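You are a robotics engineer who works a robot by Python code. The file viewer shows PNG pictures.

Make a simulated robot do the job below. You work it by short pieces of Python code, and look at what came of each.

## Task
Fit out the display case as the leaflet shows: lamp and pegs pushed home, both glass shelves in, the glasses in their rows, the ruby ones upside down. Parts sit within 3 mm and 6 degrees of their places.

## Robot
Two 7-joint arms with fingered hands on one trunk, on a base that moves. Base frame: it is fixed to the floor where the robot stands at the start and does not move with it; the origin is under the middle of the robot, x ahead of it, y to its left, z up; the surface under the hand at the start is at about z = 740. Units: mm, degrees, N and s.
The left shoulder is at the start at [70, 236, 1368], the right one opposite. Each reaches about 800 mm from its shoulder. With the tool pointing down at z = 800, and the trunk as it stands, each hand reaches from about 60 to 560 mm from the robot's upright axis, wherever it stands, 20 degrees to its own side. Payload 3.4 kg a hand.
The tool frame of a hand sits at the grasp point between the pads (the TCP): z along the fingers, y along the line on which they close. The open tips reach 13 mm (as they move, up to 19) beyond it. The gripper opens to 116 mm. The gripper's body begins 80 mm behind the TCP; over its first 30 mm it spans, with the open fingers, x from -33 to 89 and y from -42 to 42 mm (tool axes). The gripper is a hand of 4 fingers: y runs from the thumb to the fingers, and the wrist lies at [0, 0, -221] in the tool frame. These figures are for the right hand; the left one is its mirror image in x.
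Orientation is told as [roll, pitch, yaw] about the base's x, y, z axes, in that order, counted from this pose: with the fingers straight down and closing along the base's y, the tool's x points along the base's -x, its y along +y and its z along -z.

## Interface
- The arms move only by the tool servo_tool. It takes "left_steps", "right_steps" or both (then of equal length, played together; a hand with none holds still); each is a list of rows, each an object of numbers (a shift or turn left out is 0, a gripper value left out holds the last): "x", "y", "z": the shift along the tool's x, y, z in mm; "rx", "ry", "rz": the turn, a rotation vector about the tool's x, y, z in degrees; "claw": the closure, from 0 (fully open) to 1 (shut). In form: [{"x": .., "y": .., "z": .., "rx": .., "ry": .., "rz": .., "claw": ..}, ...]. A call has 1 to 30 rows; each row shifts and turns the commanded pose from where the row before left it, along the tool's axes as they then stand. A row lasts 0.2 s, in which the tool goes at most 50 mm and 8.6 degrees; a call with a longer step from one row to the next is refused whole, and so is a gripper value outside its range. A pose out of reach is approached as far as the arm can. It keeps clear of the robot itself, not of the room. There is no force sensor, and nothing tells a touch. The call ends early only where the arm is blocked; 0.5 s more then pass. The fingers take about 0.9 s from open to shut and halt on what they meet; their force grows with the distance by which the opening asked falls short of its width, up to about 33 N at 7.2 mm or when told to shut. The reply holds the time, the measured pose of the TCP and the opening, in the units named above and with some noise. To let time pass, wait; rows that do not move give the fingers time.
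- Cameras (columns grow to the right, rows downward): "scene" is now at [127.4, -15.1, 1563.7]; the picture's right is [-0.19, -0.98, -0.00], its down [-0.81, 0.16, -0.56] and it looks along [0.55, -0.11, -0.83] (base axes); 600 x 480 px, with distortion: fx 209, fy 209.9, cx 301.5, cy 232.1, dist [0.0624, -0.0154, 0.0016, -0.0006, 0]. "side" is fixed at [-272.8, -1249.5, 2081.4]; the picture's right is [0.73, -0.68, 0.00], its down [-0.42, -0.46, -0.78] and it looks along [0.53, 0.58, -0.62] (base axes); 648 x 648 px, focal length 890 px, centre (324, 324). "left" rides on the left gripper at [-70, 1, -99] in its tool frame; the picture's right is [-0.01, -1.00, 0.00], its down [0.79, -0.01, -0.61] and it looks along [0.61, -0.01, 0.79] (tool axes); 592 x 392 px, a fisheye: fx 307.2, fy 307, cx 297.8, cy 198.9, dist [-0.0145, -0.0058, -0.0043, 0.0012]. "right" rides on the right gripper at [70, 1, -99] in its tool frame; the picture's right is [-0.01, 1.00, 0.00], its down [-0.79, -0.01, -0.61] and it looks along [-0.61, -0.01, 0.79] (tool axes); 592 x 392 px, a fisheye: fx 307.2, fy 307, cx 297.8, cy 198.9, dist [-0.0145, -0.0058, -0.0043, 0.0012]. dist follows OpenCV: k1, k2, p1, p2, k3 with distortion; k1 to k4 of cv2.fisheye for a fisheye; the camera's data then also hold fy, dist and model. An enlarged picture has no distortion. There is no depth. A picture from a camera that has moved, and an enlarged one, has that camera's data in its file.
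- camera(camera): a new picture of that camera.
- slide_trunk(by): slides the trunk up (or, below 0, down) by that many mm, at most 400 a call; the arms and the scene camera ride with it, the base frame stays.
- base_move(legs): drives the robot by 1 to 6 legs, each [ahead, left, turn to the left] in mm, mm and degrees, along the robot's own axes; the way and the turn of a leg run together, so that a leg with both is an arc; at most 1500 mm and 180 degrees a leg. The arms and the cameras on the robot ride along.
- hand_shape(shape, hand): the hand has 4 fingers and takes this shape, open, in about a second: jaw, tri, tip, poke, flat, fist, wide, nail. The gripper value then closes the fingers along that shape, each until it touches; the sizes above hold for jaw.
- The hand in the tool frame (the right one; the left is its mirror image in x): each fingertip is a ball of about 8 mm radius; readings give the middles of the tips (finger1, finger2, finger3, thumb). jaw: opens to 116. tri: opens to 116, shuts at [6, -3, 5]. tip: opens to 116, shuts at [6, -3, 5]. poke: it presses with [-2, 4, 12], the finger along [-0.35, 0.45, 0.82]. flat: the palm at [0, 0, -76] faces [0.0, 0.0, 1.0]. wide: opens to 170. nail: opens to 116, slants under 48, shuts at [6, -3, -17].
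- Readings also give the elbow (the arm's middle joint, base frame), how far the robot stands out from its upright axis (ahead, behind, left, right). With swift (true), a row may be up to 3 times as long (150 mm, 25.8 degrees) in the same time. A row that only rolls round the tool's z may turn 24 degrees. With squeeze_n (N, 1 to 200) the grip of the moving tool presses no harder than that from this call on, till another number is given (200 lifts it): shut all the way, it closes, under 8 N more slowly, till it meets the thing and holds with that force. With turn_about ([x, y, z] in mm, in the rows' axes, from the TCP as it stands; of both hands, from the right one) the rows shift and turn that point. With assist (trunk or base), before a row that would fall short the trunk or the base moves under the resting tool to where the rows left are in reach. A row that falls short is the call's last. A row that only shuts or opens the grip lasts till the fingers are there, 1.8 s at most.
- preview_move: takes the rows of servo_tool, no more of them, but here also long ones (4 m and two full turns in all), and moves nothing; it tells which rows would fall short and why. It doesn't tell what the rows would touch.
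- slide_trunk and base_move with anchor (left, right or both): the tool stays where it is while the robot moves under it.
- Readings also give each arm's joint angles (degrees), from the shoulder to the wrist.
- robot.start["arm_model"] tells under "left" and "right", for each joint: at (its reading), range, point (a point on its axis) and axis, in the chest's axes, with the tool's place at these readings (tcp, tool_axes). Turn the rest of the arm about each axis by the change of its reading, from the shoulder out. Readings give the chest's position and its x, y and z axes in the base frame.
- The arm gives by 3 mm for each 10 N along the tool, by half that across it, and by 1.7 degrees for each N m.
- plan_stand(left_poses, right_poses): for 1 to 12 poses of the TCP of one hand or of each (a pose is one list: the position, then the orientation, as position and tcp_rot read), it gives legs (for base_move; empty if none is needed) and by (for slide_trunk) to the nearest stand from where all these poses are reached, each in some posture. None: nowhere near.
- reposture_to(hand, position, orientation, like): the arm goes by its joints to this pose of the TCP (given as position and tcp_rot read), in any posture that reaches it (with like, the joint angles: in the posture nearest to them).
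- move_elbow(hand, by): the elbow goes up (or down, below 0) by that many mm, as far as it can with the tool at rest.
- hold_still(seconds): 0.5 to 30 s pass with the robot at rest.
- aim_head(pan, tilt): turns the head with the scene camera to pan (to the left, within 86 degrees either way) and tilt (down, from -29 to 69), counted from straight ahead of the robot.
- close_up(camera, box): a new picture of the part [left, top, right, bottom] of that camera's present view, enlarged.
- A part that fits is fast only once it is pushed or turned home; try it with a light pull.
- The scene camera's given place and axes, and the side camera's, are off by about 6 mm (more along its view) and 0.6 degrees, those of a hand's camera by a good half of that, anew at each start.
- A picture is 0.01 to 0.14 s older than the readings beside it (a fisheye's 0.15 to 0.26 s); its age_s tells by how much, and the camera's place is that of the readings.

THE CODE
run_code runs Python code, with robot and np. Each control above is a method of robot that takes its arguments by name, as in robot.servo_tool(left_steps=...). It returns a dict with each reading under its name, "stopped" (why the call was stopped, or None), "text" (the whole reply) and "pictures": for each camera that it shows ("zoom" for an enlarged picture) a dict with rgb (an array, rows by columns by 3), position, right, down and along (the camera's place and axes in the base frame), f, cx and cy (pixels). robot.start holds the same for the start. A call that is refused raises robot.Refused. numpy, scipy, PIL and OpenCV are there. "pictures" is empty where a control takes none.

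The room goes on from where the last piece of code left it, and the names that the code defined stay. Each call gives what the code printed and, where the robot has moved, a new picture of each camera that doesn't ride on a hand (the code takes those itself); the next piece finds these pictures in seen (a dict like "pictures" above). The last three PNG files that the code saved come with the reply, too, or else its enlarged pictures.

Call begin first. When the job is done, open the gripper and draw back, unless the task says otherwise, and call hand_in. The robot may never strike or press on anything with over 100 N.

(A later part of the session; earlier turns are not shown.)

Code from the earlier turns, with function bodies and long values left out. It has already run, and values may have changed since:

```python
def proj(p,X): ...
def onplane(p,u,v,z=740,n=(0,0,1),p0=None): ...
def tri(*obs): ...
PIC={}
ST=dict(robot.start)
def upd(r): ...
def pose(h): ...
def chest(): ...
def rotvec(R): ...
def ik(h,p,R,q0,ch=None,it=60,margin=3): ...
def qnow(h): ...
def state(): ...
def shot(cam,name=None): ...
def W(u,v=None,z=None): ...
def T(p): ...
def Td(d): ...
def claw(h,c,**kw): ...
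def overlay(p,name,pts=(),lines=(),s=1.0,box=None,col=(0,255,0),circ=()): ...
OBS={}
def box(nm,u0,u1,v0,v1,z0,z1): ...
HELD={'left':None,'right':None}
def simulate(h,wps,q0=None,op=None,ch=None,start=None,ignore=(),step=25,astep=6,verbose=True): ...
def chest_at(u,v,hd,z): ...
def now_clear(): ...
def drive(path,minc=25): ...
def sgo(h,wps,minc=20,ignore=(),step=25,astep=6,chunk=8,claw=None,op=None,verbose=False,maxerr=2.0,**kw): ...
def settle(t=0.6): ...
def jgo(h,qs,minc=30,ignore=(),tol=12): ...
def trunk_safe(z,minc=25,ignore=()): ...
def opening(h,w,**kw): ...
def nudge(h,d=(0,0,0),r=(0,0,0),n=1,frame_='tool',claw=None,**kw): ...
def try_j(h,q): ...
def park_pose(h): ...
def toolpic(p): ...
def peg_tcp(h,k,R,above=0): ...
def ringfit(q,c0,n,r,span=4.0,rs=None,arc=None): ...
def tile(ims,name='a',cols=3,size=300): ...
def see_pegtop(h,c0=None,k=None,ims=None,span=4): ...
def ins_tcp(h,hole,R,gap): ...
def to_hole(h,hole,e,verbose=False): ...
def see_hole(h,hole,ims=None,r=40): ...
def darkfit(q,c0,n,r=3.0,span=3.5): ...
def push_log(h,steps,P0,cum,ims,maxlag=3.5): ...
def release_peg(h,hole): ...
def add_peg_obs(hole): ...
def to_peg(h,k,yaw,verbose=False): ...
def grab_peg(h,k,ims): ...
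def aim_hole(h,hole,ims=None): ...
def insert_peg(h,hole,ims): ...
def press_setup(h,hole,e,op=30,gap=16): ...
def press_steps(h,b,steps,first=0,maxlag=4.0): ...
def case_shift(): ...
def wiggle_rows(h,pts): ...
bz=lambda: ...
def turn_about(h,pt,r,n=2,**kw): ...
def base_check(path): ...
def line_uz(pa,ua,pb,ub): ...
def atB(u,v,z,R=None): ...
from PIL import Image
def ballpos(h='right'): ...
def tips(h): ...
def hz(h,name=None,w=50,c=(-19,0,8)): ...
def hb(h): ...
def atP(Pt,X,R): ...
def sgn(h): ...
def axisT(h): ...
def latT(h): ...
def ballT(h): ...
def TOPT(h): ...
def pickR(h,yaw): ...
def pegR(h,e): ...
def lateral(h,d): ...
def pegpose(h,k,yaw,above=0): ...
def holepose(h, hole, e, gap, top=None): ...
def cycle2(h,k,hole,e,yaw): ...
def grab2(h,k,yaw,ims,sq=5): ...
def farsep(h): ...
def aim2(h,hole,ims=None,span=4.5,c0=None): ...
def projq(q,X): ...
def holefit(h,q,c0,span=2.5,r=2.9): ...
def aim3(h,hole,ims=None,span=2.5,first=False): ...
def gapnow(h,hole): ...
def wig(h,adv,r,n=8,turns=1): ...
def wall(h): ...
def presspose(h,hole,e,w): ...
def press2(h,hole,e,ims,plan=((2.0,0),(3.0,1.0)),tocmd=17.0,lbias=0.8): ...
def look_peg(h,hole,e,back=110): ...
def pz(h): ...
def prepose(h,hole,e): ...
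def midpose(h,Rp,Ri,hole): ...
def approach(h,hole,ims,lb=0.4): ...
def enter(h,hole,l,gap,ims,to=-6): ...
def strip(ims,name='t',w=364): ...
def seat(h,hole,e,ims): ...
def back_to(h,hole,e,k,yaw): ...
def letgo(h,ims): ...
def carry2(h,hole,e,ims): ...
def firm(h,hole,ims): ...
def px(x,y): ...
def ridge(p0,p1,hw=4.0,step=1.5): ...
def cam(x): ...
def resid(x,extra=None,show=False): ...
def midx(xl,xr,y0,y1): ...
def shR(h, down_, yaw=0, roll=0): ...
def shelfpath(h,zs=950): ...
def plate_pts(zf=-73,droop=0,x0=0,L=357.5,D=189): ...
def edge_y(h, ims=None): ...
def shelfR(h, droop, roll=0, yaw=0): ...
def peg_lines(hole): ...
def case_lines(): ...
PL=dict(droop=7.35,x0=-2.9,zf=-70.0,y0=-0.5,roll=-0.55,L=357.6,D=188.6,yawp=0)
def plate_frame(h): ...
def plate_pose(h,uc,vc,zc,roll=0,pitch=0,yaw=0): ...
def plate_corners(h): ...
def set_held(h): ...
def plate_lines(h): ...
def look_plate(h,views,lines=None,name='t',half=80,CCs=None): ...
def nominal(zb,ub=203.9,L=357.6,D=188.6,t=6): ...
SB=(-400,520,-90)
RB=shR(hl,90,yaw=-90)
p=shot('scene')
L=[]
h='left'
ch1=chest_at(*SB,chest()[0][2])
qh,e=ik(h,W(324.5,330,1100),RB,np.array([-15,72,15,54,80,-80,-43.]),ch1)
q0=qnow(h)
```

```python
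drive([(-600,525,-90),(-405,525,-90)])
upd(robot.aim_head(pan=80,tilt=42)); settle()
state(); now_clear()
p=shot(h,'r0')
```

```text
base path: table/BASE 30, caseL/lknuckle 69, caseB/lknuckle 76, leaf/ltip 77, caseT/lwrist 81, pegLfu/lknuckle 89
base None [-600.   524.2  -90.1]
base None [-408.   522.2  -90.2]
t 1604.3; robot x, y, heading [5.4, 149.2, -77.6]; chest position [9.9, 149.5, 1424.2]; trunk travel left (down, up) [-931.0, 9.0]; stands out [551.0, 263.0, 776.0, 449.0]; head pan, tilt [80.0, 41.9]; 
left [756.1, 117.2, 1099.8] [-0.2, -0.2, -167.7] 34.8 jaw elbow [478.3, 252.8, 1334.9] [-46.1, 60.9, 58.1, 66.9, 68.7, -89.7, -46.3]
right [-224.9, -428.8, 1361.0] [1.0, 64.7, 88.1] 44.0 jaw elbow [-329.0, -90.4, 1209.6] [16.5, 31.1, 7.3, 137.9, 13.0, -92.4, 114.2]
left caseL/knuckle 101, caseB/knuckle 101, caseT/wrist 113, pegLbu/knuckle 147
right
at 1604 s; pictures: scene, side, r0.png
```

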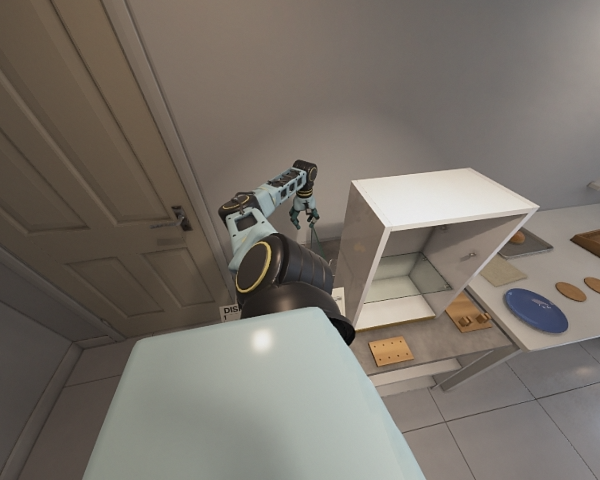

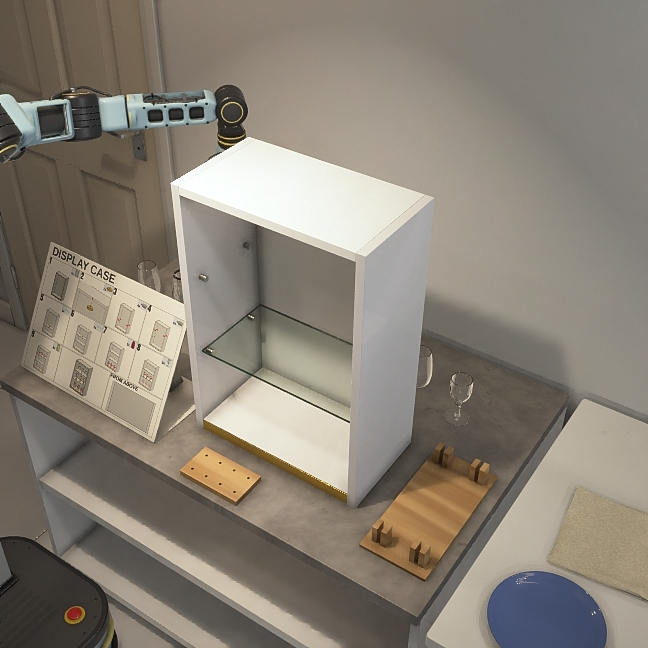

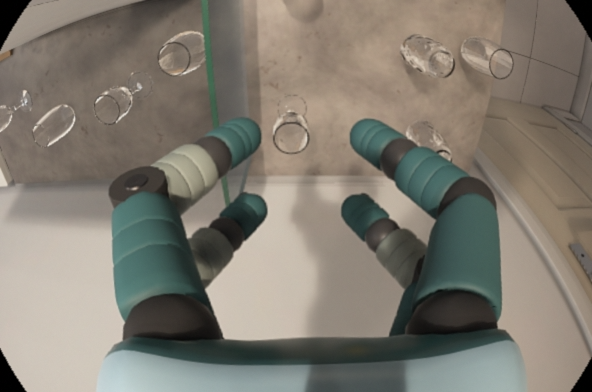

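```python
import inspect
state()
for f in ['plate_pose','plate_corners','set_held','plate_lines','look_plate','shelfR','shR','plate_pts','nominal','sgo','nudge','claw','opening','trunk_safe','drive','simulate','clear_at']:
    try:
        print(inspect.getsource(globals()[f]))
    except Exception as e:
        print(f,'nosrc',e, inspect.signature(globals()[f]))
print(PL)
print(list(OBS.keys()))
```

```text
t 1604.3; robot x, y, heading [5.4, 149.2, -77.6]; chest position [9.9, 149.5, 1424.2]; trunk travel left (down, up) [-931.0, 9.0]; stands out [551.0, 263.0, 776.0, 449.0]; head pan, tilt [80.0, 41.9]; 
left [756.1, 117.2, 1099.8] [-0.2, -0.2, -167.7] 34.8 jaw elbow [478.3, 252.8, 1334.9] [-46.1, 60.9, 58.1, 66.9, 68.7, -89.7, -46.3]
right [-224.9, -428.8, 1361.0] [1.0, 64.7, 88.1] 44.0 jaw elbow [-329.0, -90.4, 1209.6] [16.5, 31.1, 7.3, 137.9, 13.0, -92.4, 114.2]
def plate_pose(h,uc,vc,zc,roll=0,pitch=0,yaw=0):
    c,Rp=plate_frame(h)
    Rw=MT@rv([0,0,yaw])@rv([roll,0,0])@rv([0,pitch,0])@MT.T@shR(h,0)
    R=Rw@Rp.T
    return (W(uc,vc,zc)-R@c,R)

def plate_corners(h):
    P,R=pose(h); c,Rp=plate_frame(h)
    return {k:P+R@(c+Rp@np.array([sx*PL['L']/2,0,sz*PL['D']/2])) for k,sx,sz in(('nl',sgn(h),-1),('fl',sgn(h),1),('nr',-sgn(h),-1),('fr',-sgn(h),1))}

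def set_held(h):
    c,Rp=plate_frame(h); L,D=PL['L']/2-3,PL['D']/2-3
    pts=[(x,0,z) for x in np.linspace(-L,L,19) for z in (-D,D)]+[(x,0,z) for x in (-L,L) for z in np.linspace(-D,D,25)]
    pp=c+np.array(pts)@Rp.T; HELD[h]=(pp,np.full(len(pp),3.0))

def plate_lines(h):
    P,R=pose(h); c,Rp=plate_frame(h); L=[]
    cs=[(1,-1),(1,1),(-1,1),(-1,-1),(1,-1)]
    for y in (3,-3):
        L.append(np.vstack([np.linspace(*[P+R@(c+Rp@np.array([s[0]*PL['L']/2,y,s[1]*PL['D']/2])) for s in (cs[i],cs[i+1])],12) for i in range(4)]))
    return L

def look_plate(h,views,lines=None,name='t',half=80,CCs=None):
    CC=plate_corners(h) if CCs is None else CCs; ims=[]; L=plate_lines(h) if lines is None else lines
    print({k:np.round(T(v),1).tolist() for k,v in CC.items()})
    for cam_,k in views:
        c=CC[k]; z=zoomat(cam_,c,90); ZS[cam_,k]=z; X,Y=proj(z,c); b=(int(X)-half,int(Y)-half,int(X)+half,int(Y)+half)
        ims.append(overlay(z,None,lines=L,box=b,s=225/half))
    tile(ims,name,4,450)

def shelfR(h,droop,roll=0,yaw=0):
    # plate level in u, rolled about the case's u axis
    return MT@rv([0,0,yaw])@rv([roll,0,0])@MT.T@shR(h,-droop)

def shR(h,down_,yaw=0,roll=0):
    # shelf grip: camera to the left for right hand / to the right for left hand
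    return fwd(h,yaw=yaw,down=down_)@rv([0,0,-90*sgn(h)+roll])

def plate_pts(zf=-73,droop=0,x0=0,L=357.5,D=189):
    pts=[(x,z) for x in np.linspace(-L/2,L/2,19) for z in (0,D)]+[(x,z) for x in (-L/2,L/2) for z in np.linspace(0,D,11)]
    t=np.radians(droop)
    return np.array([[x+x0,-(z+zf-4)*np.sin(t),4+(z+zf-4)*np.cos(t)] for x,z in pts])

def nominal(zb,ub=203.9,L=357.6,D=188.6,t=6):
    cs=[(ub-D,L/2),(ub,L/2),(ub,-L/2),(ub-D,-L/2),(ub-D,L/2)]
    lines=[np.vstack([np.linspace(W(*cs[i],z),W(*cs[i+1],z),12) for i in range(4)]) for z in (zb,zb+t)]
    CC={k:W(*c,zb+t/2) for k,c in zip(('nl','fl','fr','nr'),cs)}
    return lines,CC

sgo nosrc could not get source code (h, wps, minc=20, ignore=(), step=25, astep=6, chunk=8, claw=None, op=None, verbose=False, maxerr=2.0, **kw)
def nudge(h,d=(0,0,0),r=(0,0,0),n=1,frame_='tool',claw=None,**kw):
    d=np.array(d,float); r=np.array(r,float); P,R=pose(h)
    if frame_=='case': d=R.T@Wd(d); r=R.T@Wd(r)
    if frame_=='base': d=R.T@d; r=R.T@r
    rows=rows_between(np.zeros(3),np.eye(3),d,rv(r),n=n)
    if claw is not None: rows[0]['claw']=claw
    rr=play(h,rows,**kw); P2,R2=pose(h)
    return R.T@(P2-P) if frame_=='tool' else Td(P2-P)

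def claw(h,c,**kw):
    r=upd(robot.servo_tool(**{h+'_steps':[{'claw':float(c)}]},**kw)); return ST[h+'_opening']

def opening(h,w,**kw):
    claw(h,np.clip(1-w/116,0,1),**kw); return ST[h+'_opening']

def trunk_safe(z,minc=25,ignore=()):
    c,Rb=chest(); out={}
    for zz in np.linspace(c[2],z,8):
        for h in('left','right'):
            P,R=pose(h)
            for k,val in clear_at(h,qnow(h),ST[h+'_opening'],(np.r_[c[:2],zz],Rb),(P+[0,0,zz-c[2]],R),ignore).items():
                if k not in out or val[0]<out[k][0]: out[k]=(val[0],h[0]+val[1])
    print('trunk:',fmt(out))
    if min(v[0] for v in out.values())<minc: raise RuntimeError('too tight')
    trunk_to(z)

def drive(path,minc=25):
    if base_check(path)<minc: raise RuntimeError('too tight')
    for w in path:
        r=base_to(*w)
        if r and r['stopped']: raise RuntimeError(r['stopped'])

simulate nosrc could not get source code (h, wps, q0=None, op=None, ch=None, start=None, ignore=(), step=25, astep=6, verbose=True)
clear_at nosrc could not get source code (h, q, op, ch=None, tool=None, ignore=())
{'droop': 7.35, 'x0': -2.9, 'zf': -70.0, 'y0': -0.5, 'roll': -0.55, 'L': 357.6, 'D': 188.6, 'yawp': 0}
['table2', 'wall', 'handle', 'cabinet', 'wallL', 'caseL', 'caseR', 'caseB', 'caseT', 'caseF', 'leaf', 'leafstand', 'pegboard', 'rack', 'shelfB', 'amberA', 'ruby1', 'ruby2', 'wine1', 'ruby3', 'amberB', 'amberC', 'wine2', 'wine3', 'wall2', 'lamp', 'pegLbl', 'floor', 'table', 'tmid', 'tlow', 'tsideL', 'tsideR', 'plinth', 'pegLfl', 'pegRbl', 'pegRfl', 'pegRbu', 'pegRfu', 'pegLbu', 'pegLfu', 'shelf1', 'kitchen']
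at 1604 s; pictures: none, as the robot has not moved
```

```python
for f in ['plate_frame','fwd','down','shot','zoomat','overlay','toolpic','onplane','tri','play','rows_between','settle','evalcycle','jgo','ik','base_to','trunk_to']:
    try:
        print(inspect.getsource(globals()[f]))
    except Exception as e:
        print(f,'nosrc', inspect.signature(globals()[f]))
print(OBS['shelfB'])
print(h, T(pose(h)[0]))
p=shot('left','b0')
```

```text
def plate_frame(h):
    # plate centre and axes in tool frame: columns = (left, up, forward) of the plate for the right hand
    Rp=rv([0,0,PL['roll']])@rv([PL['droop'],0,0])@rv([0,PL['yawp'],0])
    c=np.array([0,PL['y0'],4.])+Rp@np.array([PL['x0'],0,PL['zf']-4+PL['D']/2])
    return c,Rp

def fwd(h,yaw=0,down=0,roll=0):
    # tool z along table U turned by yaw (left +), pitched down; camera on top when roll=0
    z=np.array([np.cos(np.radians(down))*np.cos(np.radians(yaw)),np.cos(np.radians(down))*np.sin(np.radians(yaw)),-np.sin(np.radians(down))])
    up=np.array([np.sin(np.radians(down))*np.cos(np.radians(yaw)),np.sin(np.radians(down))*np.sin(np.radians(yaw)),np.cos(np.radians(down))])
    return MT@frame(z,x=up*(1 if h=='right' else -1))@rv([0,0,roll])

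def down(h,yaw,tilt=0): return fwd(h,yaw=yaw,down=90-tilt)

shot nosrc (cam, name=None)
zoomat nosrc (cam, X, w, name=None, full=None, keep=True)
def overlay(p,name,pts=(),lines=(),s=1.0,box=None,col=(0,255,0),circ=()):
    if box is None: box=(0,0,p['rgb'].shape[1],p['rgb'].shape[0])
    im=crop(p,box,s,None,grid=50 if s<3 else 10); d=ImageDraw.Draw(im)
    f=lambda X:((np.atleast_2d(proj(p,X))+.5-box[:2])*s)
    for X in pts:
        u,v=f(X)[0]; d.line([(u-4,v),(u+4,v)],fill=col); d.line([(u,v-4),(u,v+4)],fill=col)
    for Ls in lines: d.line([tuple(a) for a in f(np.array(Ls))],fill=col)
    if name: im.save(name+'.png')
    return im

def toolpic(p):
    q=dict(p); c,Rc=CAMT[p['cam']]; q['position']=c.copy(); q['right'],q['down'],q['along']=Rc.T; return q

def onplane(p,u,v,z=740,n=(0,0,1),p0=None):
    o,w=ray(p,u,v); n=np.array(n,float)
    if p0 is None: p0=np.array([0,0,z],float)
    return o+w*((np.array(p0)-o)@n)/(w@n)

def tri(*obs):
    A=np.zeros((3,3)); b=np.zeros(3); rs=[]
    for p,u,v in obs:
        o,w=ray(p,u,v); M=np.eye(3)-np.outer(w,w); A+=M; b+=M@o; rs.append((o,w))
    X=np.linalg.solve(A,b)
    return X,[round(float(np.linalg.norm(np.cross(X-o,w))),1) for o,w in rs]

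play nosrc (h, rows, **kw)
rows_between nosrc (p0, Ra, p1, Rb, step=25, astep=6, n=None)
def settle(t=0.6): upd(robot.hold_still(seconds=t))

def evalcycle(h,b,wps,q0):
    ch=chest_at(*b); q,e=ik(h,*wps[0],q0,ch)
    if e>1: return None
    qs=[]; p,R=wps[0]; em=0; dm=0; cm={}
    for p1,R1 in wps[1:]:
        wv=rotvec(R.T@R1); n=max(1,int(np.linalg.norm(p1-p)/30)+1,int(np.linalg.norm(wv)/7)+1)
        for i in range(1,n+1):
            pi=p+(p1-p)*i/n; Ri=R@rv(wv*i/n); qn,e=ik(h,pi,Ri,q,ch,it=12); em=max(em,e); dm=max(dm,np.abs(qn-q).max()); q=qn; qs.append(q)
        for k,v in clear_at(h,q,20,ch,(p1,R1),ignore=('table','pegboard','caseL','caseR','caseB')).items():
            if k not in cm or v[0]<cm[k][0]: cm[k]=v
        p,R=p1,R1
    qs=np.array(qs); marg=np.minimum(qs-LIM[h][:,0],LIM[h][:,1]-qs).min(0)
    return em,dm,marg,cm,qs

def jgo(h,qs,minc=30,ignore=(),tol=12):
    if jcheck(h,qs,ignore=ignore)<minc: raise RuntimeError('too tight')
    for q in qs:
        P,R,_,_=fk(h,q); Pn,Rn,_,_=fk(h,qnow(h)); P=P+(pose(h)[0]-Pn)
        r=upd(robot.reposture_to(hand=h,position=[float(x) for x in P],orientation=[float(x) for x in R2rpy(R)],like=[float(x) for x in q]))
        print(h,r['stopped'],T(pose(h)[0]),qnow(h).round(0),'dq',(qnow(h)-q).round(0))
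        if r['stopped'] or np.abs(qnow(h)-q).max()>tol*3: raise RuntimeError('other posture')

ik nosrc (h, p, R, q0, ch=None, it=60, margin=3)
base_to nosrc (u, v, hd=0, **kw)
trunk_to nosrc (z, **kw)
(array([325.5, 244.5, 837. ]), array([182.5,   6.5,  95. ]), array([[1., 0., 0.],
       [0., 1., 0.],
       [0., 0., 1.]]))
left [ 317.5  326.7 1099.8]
at 1604 s; pictures: b0.png
```

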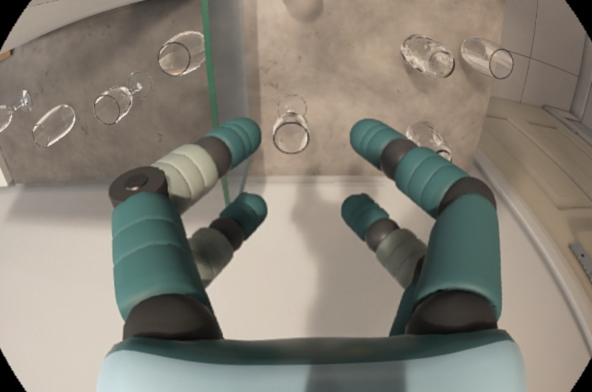

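```python
h='left'
RB=shR('left',90,yaw=-90)
print(np.round(Td(RB[:,0]),2),np.round(Td(RB[:,1]),2),np.round(Td(RB[:,2]),2))
sgo(h,[(W(324.5,244.5,1090),RB)],minc=15,verbose=True)
settle()
p=shot('left','b1')
L=[np.linspace(W(145,243,930),W(504,246,930),30),np.linspace(W(145,243,741),W(504,246,741),30),np.linspace(W(145,243,741),W(145,243,930),30),np.linspace(W(504,246,741),W(504,246,930),30)]
overlay(p,'b1',lines=L,s=2,col=(255,0,0))
state()
```

```text
[ 1.  0. -0.] [ 0. -1.  0.] [ 0. -0. -1.]
  sim [ 324.5  244.5 1090. ] ikerr 0.0 dq 17 [-23.  78.  19.  51.  84. -80. -42.] elb [ 102.  445. 1369.] | caseL/cam 35, caseB/cam 35, caseT/forearm 56
left at [ 324.1  246.1 1090.3] err [-0.4  1.6  0.3] [0.1 0.  0.1] op 34.8 elb [  97.  447. 1368.] q [-23.  76.  22.  51.  81. -81. -43.] | caseL/cam 36, caseB/cam 36
t 1606.5; robot x, y, heading [5.4, 149.2, -77.6]; chest position [9.9, 149.3, 1424.2]; trunk travel left (down, up) [-931.0, 9.0]; stands out [551.0, 263.0, 783.0, 449.0]; head pan, tilt [80.0, 41.9]; 
left [780.2, 39.7, 1090.2] [-0.1, 0.0, -167.3] 34.8 jaw elbow [514.2, 185.8, 1363.8] [-23.3, 76.5, 22.5, 51.1, 81.1, -81.1, -43.1]
right [-225.2, -428.5, 1361.1] [1.0, 64.9, 88.1] 44.0 jaw elbow [-330.7, -90.0, 1209.1] [16.4, 31.1, 7.5, 138.0, 13.1, -92.4, 114.2]
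at 1606 s; pictures: scene, side, b1.png
```

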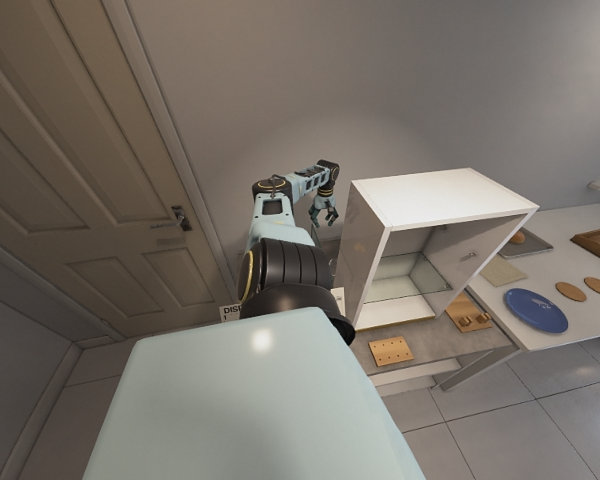

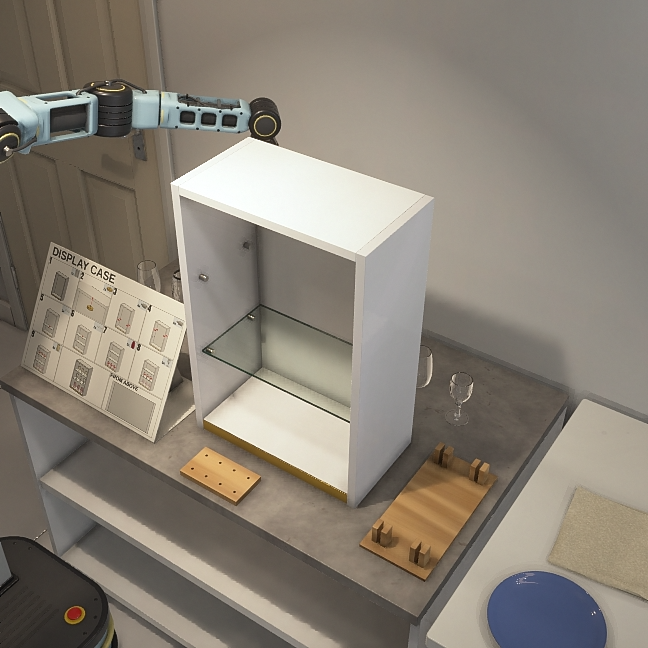

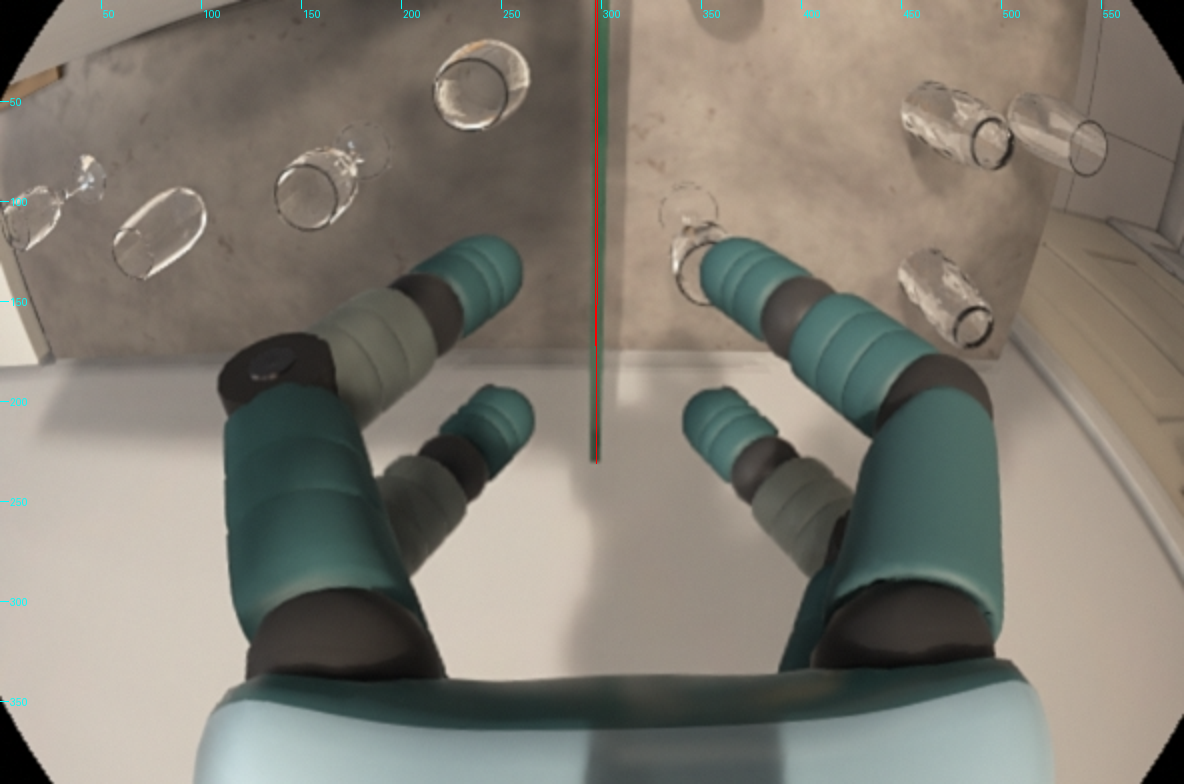

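```python
trunk_safe(1300,minc=15)
settle()
p=shot('left','b2')
print(T(pose(h)[0]))
P,R=pose(h)
for uu in (260,324.5,400,450,504): print(uu, proj(p,W(uu,243+(uu-145)*3/359,930)))
overlay(p,'b2',pts=[W(uu,243+(uu-145)*3/359,930) for uu in (260,290,324.5,360,400,450,504)],s=2,col=(255,0,0))
state()
```

```text
trunk: shelfB/ltip 25, caseL/lcam 36, caseB/lcam 36, caseT/lforearm 61
chest z 1299.9
[325.1 247.3 965. ]
260 [299.3   8.9]
324.5 [299.1 141. ]
400 [298.8 247.3]
450 [298.7 291.8]
504 [298.6 325.3]
t 1609.3; robot x, y, heading [5.4, 149.2, -77.6]; chest position [8.6, 149.1, 1299.8]; trunk travel left (down, up) [-806.0, 134.0]; stands out [551.0, 263.0, 783.0, 449.0]; head pan, tilt [80.0, 41.9]; 
left [780.9, 41.4, 965.0] [-0.1, 0.0, -167.3] 34.8 jaw elbow [516.1, 185.4, 1243.0] [-24.2, 77.3, 21.6, 50.9, 82.8, -80.2, -43.0]
right [-226.2, -430.4, 1237.7] [1.0, 64.9, 88.1] 44.0 jaw elbow [-331.8, -89.7, 1083.3] [16.3, 31.0, 7.5, 137.9, 13.1, -92.3, 114.1]
at 1609 s; pictures: scene, side, b2.png
```

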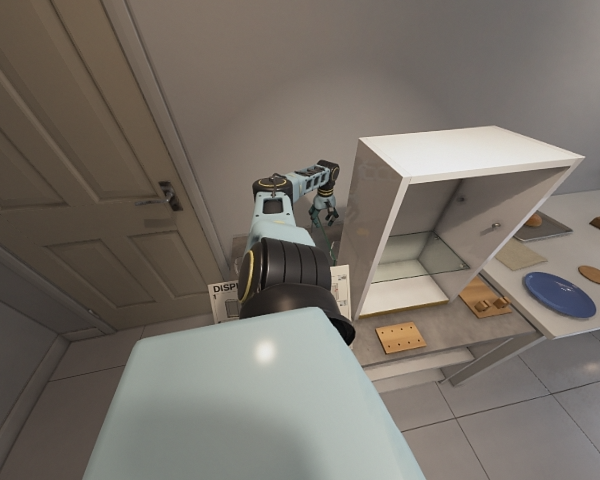

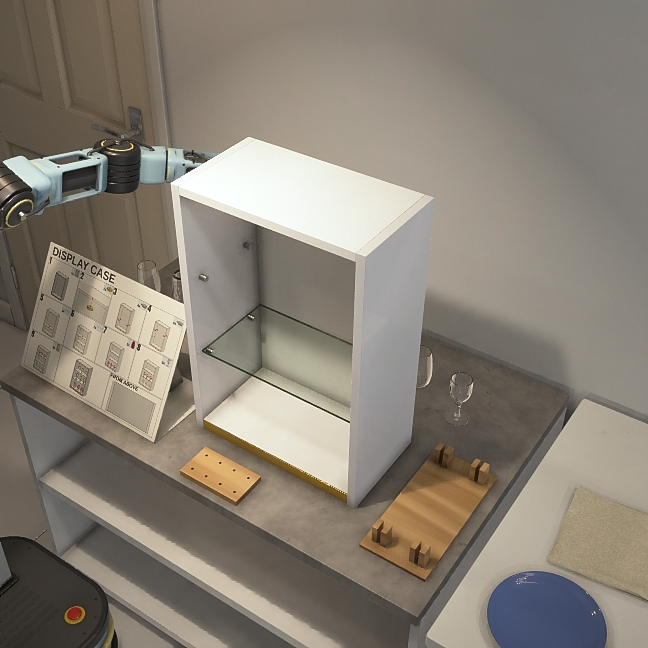

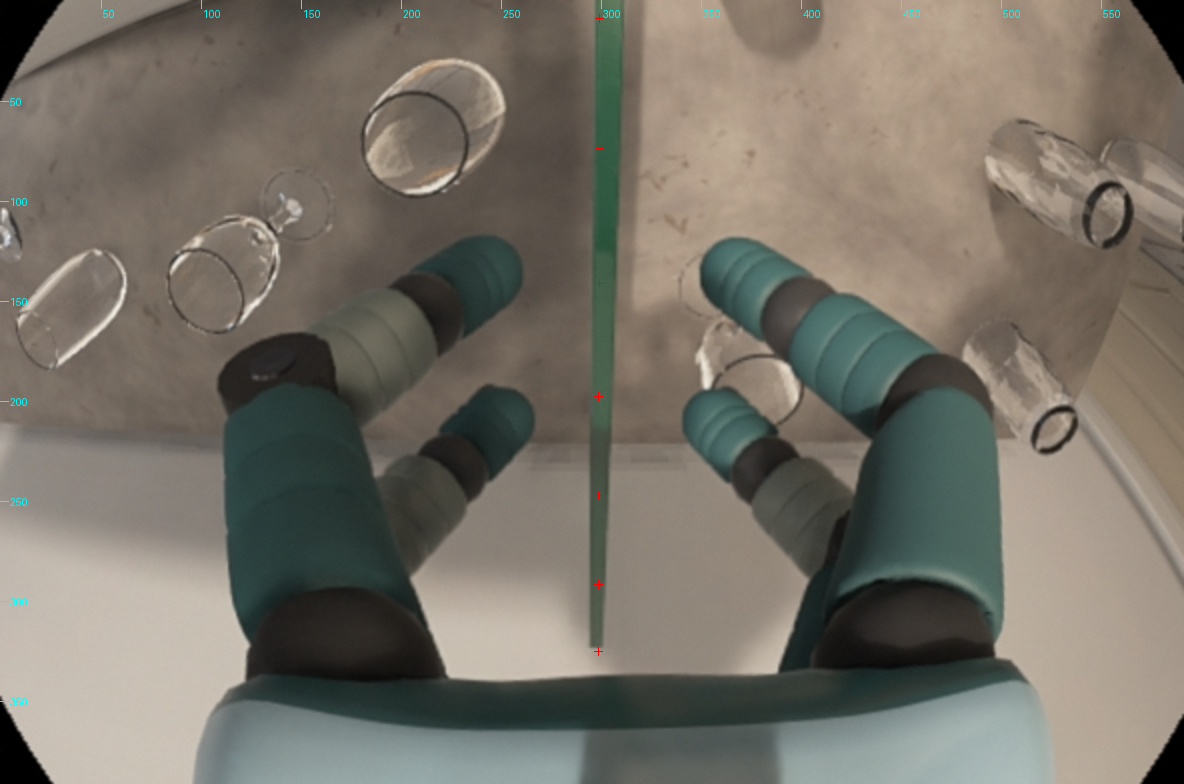

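```python
p=PIC['b2']; rgb=p['rgb'].astype(float)
g=rgb[:,:,1]-0.5*(rgb[:,:,0]+rgb[:,:,2])
pts=[]
for y in range(10,320,20):
    row=g[y-3:y+4,280:325].mean(0); base=np.median(np.r_[row[:5],row[-5:]]); w=np.clip(row-base,0,None); w=np.minimum(w,0.7*w.max()); w[w<0.2*w.max()]=0
    x=280+(w*np.arange(len(w))).sum()/w.sum(); X=T(onplane(p,x,y,z=W(0,0,930)[2])); pts.append(X); print(y,round(x,1),round(w.sum()/w.max(),1),X.round(1))
pts=np.array(pts); k=np.polyfit(pts[:,0],pts[:,1],1); print(k,np.degrees(k[0]),np.polyval(k,324.5))
print(T(onplane(p,297.5,323.3,z=930)), T(onplane(PIC['b1'],297.5,231,z=930)))
print(tri((p,297.5,323.3),(PIC['b1'],297.5,231))[0], T(tri((p,297.5,323.3),(PIC['b1'],297.5,231))[0]))
print(tips(h))
for t in tips(h): print(proj(p,pose(h)[0]+pose(h)[1]@t))
```

```text
10 304.2 15.0 [260.5 246.  930. ]
30 303.8 14.4 [269.6 246.  930. ]
50 303.5 14.1 [278.8 246.  930. ]
70 303.3 14.0 [288.2 246.  930. ]
90 302.8 13.3 [297.9 245.9 930. ]
110 302.3 13.0 [307.9 245.8 930. ]
130 301.9 13.0 [318.4 245.8 930. ]
150 301.4 12.4 [329.6 245.7 930. ]
170 301.2 12.1 [341.5 245.8 930. ]
190 300.5 11.5 [354.5 245.6 930. ]
210 300.1 11.1 [368.8 245.5 930. ]
230 299.7 10.5 [384.6 245.5 930. ]
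250 299.1 9.7 [402.6 245.3 930. ]
270 298.7 9.1 [423.3 245.3 930. ]
290 298.2 8.3 [447.6 245.1 930. ]
310 297.9 7.1 [477.  245.1 930. ]
[ -0.  247.2] -0.26347000368934625 245.75447238281666
[500.2 245.  930. ] [503.7 245.4 930. ]
[959.4  79.4 925.9] [507.6 245.3 925.9]
[[-18.7  26.2   4.4]
 [ 19.   24.    4. ]
 [ 19.2 -24.9   3.9]
 [-18.7 -24.9   4.8]]
[239.3 135.1]
[252.2 211.3]
[359.9 212.1]
[371.1 135.8]
at 1609 s; pictures: none, as the robot has not moved
```

```python
RB=shR('left',90,yaw=-90.25)
sgo(h,[(W(324.3,245.7,960),RB)],minc=10,ignore=('shelfB',))
trunk_safe(1250,minc=12,ignore=('shelfB',))
simulate(h,[(W(324.3,245.7,885),RB),(W(324.3,245.7,859),RB)],ignore=('shelfB',))
settle(); print(T(pose(h)[0])); p=shot('left','b3')
```

```text
left at [324.  245.  962.4] err [-0.3 -0.7  2.4] [ 0.1  0.1 -0.2] op 34.8 elb [  96.  445. 1242.] q [-22.  77.  19.  50.  83. -80. -44.] | caseL/cam 36, caseB/cam 36
trunk: caseL/lcam 36, caseB/lcam 36, amberB/ltip 59, wine1/ltip 65
chest z 1249.2
  sim [324.3 245.7 885. ] ikerr 0.0 dq 7 [-12.  76.   6.  47.  84. -76. -44.] elb [  99.  437. 1181.] | amberB/tip 35, caseL/cam 36, caseB/cam 36, wine1/tip 50
  sim [324.3 245.7 859. ] ikerr 0.0 dq 5 [ -2.  72.  -1.  42.  80. -75. -47.] elb [  93.  426. 1164.] | amberB/tip 19, caseL/cam 36, caseB/cam 36, wine1/dist 42
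[323.5 245.4 911.6]
at 1612 s; pictures: scene, side, b3.png
```

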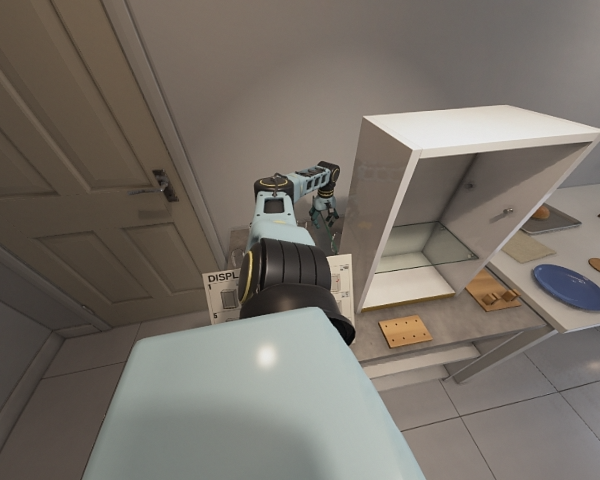

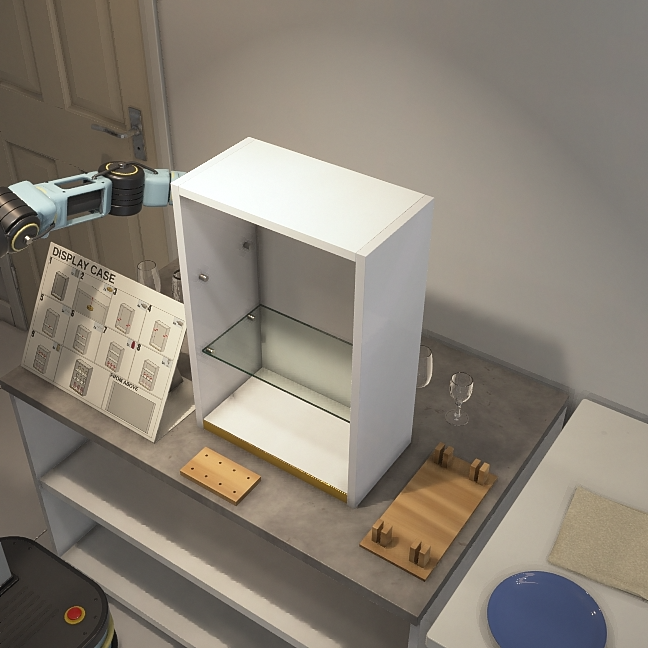

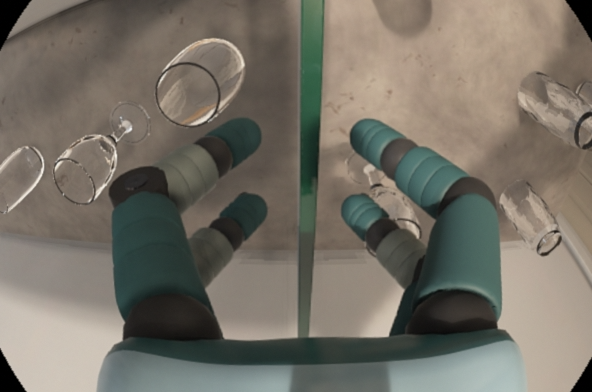

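```python
print(opening(h,24))
sgo(h,[(W(324.3,245.9,885),RB),(W(324.3,245.9,859),RB)],minc=10,ignore=('shelfB',),step=10)
settle(); print(T(pose(h)[0]), tips(h)); p=shot('left','b4')
P,R=pose(h)
overlay(p,'b4',pts=[P+R@t for t in tips(h)]+[W(uu,245.75,930) for uu in (280,300,324.5,360)]+[W(uu,245.75,741) for uu in (280,300,324.5,360)],s=2,col=(255,0,0))
```

```text
24.1
left at [323.9 244.8 860. ] err [-0.4 -1.1  1. ] [-0.4 -0.2  0.2] op 24.1 elb [  89.  427. 1166.] q [ -4.  72.   1.  42.  80. -75. -47.] | amberB/dist 23, caseL/cam 35, caseB/cam 36
[323.9 244.8 859.9] [[-19.1  20.    5.3]
 [ 19.4  19.5   3.8]
 [ 19.2 -19.7   3.6]
 [-19.  -20.2   5.1]]
at 1615 s; pictures: scene, side, b4.png
```

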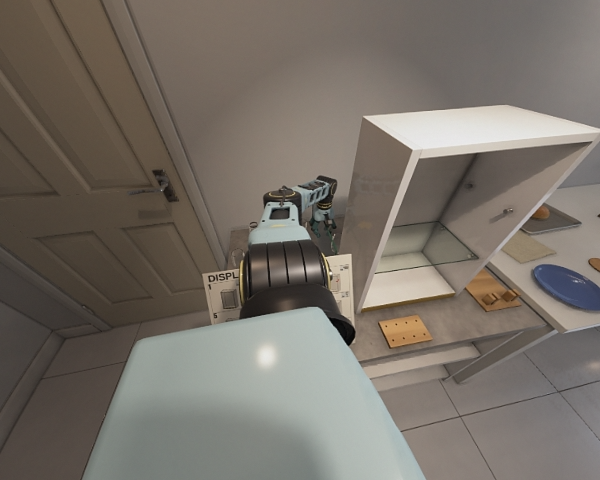

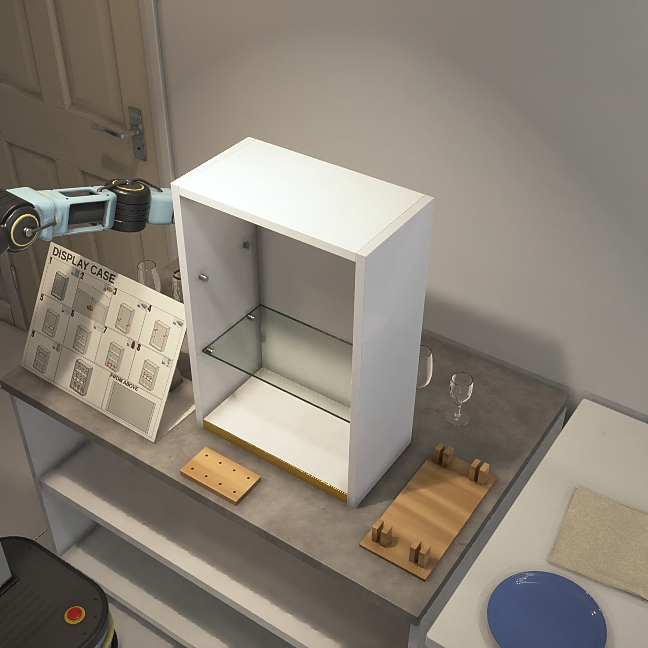

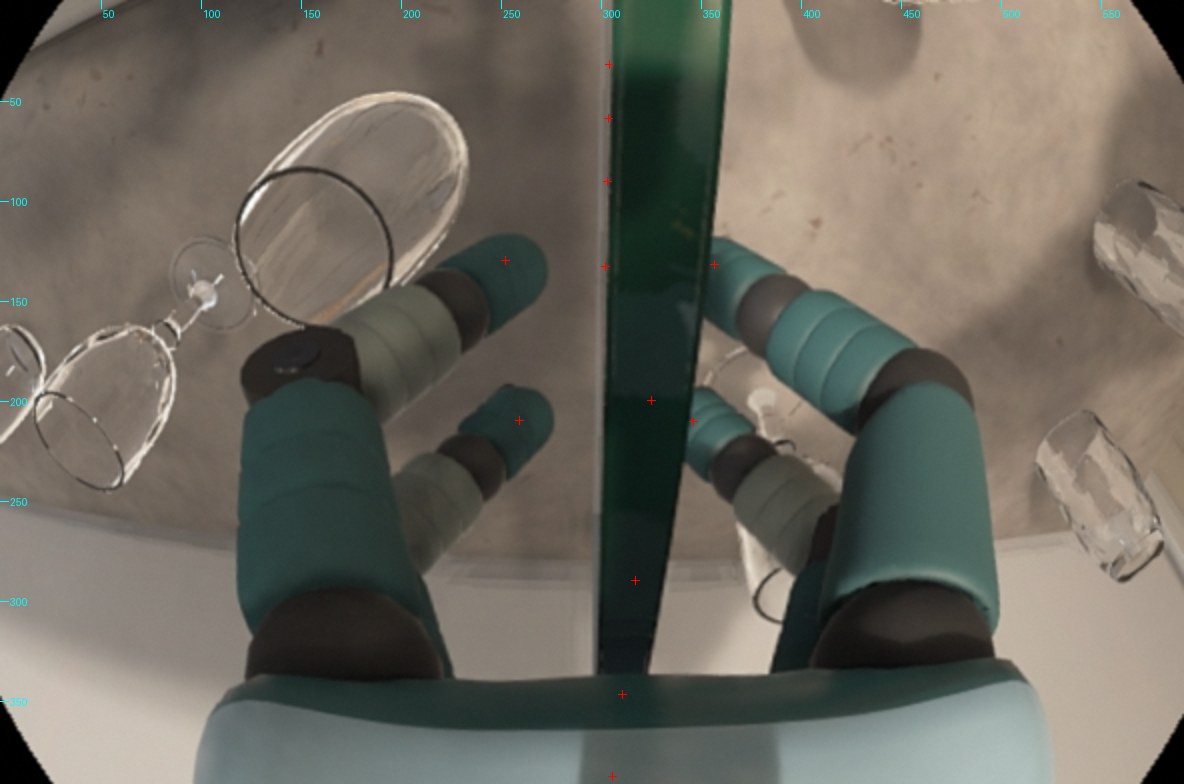

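```python
print(nudge(h,(0,0.9,-1),frame_='case'))
print(opening(h,16)); print(T(pose(h)[0]))
print(opening(h,10)); 
print(claw(h,1,squeeze_n=200)); settle()
print(T(pose(h)[0]), tips(h), ST[h+'_opening']); p=shot('left','b5')
print(rotvec(RB.T@pose(h)[1]))
```

```text
[-0.3  1.3 -2. ]
16.4
[323.7 246.1 858.1]
12.5
12.9
[323.7 246.1 857.5] [[-19.2   6.7   2.2]
 [ 19.    6.9   1.9]
 [ 19.   -8.2   2.1]
 [-19.2  -9.4   0.7]] 12.8
[-0.4  0.2 -0.2]
at 1621 s; pictures: scene, side, b5.png
```

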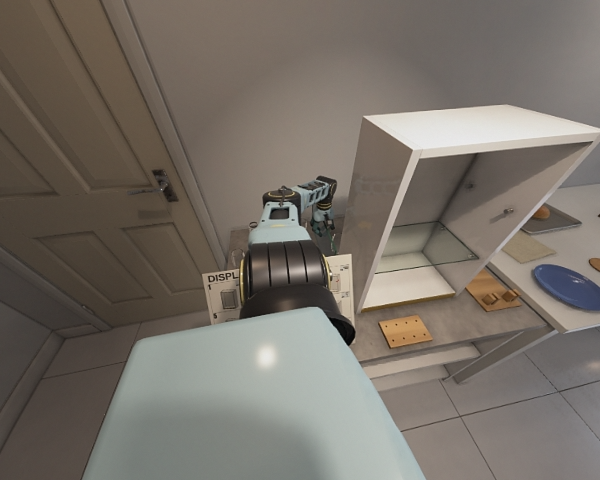

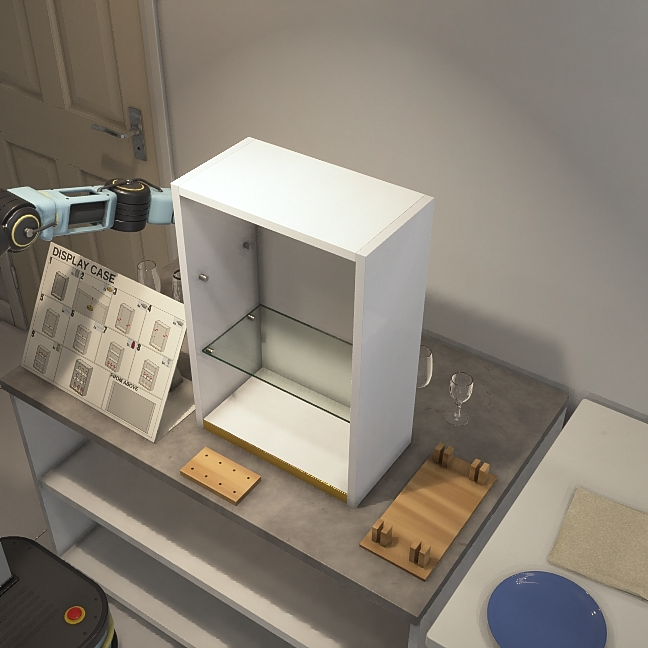

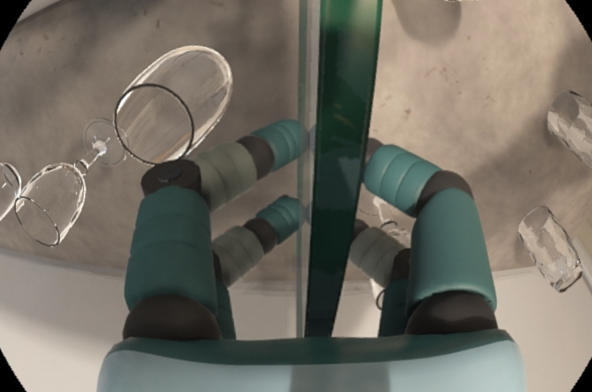

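```python
SB_OBS=OBS.pop('shelfB')
PLA=dict(PL)
PL.update(droop=0,x0=0.5,zf=-72,y0=-1,roll=0,yawp=0)
set_held(h)
print(now_clear())
P0,R0=pose(h)
sgo(h,[(P0+[0,0,15],RB)],minc=-10,step=3)
settle(); p=shot('left','b6'); print(tips(h),ST[h+'_opening'])
tile([Image.fromarray(PIC['b5']['rgb']),Image.fromarray(PIC['b6']['rgb'])],'t',2,592)
```

```text
left table/HELD -2, amberB/dist 25, wine1/HELD 30, caseL/cam 36
right 
None
  sim [323.7 246.1 872.5] ikerr 185.2 dq 122 [ -8.  78.  -5.  45.  90. -72. -45.] elb [  99.  431. 1186.] | wine3/HELD -22, ruby3/HELD -17, caseF/HELD -15, caseL/forearm -14
Traceback (most recent call last):
  File "code242", line 7, in <module>
    sgo(h,[(P0+[0,0,15],RB)],minc=-10,step=3)
    ~~~^^^^^^^^^^^^^^^^^^^^^^^^^^^^^^^^^^^^^^
RuntimeError: refused: ikerr 185.2 clear wine3/HELD -22, ruby3/HELD -17, caseF/HELD -15, caseL/forearm -14
at 1621 s; pictures: none, as the robot has not moved
```

```python
r=upd(robot.slide_trunk(by=14)); print(r['stopped'])
settle(); p=shot('left','b6'); print(T(pose(h)[0]),tips(h),ST[h+'_opening'])
tile([Image.fromarray(PIC['b5']['rgb']),Image.fromarray(PIC['b6']['rgb'])],'t',2,592)
```

```text
None
[323.6 244.9 872.5] [[-19.2   6.7   2.2]
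 [ 19.    6.9   1.9]
 [ 19.   -8.2   2.1]
 [-19.2  -9.4   0.7]] 12.8
at 1623 s; pictures: scene, side, b6.png, t.png
```

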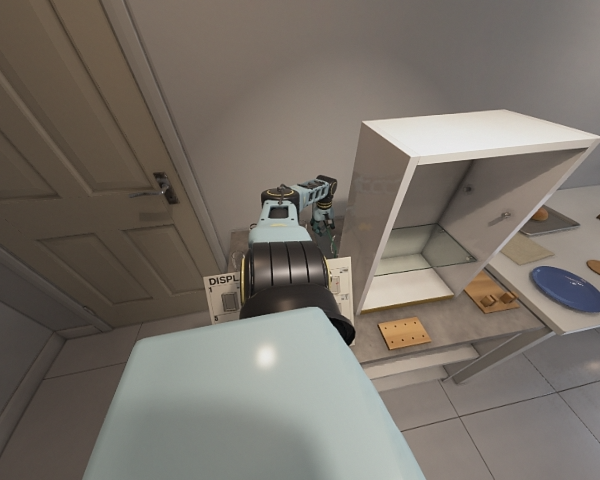

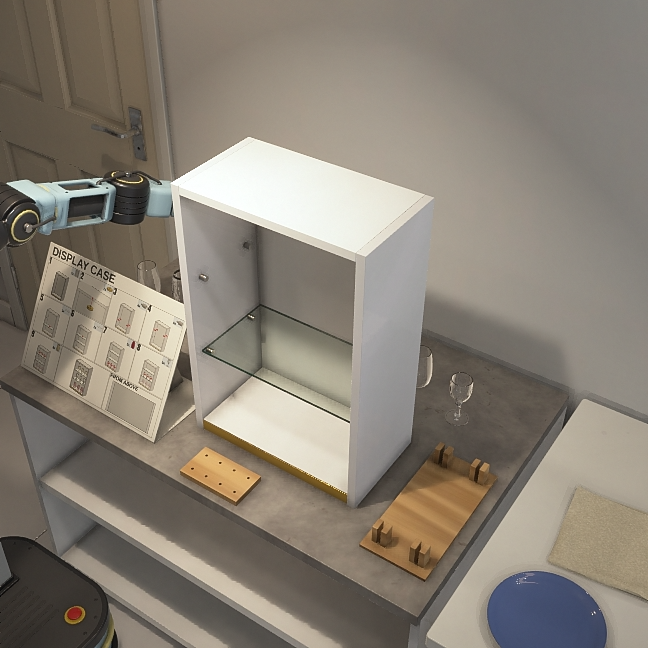

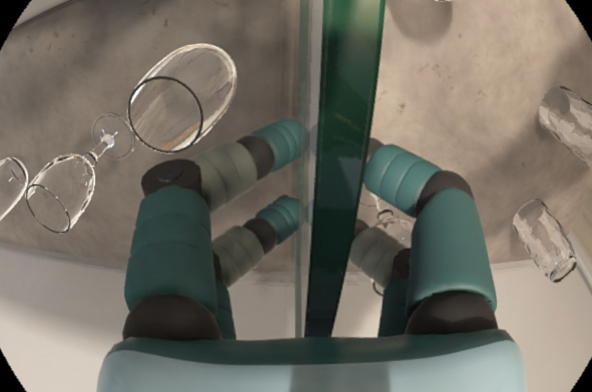

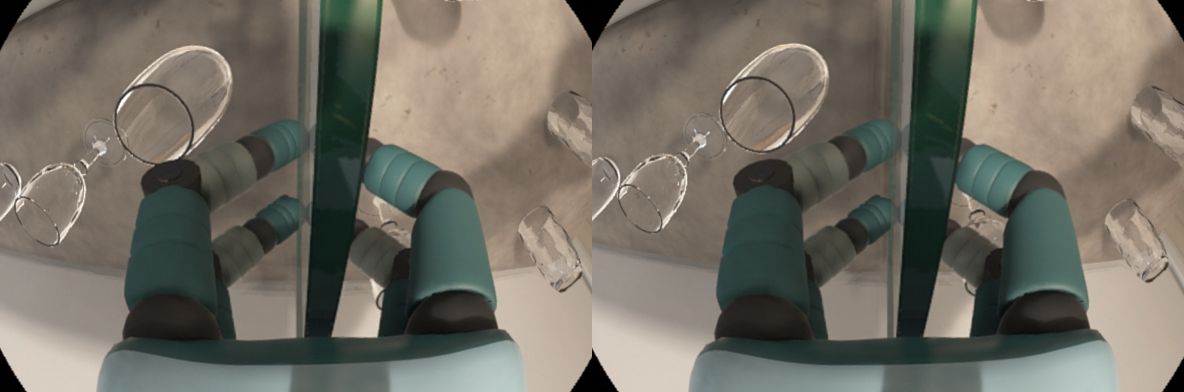

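```python
trunk_safe(1340,minc=8)
settle(); print(T(pose(h)[0]))
trunk_safe(1425,minc=20)
settle(); p=shot('left','b7'); print(T(pose(h)[0]),ST[h+'_opening']); state()
simulate(h,[(W(324,248,1100),RB),(W(322,260,1165),RB),(W(315,320,1165),RB)])
```

```text
trunk: caseL/lHELD 4, caseF/lHELD 5, wine1/lHELD 9, table/lHELD 14
Traceback (most recent call last):
  File "code244", line 1, in <module>
    trunk_safe(1340,minc=8)
    ~~~~~~~~~~^^^^^^^^^^^^^
  File "code47", line 12, in trunk_safe
    if min(v[0] for v in out.values())<minc: raise RuntimeError('too tight')
                                             ^^^^^^^^^^^^^^^^^^^^^^^^^^^^^^^
RuntimeError: too tight
at 1623 s; pictures: none, as the robot has not moved
```

```python
state(); now_clear()
P,R=pose(h); print(T(P), rotvec(RB.T@R))
print({k:np.round(T(v),1).tolist() for k,v in plate_corners(h).items()})
print(PL, HELD[h][0].min(0), HELD[h][0].max(0))
print(OBS['caseL'],OBS['wine1'])
print(ST.keys())
```

```text
t 1623.0; robot x, y, heading [5.4, 149.2, -77.6]; chest position [11.4, 148.3, 1262.8]; trunk travel left (down, up) [-771.0, 169.0]; stands out [551.0, 263.0, 782.0, 447.0]; head pan, tilt [80.0, 41.9]; 
left [780.0, 38.8, 872.5] [0.4, 0.2, -167.4] 12.8 jaw elbow [512.4, 170.1, 1180.5] [-7.5, 73.1, 3.1, 44.2, 81.5, -74.2, -45.9]
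right [-223.9, -430.0, 1203.2] [1.1, 64.7, 88.2] 44.0 jaw elbow [-331.2, -94.3, 1046.8] [16.7, 31.0, 7.8, 138.0, 13.3, -92.8, 113.9]
left caseL/HELD 4, caseF/HELD 5, wine1/HELD 9, table/HELD 14
right 
[323.6 244.9 872.5] [ -0.1   0.1 167.2]
{'nl': [498.0, 282.8, 944.2], 'fl': [497.7, 282.6, 755.6], 'nr': [148.9, 205.1, 944.8], 'fr': [148.6, 204.9, 756.2]}
{'droop': 0, 'x0': 0.5, 'zf': -72, 'y0': -1, 'roll': 0, 'L': 357.6, 'D': 188.6, 'yawp': 0} [-175.3   -1.   -69. ] [176.3  -1.  113.6]
(array([ 109. ,  189.4, 1033.5]), array([109. ,   8.9, 291.5]), array([[1., 0., 0.],
       [0., 1., 0.],
       [0., 0., 1.]])) (array([423., 314., 801.]), array([35., 35., 59.]), None)
dict_keys(['stopped', 'text', 't', 'left_position', 'left_tcp_rot', 'left_opening', 'left_shape', 'left_fingertips', 'left_joint angles', 'left_elbow', 'right_position', 'right_tcp_rot', 'right_opening', 'right_shape', 'right_fingertips', 'right_joint angles', 'right_elbow', 'trunk travel left (down, up)', 'robot x, y, heading', 'stands out', 'chest position', 'chest axes', 'head pan, tilt', 'pictures', 'arm_model', "left joints allow a turn about the tool's z of", 'left hand out of reach, approached as far as the arm can', "right joints allow a turn about the tool's z of", 'right hand out of reach, approached as far as the arm can'])
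at 1623 s; pictures: none, as the robot has not moved
```

```python
import types
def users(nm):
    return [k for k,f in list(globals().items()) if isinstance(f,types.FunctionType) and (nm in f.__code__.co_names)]
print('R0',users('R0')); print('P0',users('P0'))
R0=np.diag([-1.,1,-1])
P,R=pose(h); print(T(P), rotvec(RB.T@R)); now_clear()
print({k:np.round(T(v),1).tolist() for k,v in plate_corners(h).items()})
# list globals that helper functions rely on (to avoid overwriting)
G=set()
for k,f in list(globals().items()):
    if isinstance(f,types.FunctionType):
        def walk(c):
            for n in c.co_names:
                if n in globals() and not isinstance(globals()[n],(types.FunctionType,types.ModuleType,type)): G.add(n)
            for cc in c.co_consts:
                if isinstance(cc,types.CodeType): walk(cc)
        walk(f.__code__)
print(sorted(G))
```

```text
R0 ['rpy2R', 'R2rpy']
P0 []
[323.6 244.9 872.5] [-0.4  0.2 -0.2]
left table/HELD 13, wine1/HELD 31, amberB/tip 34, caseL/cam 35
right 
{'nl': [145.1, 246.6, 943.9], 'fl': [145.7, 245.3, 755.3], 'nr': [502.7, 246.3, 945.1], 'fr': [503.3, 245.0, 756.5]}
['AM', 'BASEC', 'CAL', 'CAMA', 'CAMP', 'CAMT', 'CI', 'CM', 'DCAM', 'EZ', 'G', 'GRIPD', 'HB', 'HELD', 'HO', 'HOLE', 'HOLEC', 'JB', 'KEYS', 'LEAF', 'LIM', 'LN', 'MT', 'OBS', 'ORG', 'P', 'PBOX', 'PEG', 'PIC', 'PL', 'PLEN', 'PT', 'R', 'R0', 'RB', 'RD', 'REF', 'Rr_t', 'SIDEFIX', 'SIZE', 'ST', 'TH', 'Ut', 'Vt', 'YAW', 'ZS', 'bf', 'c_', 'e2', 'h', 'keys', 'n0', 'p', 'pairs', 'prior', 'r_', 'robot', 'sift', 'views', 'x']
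at 1623 s; pictures: none, as the robot has not moved
```

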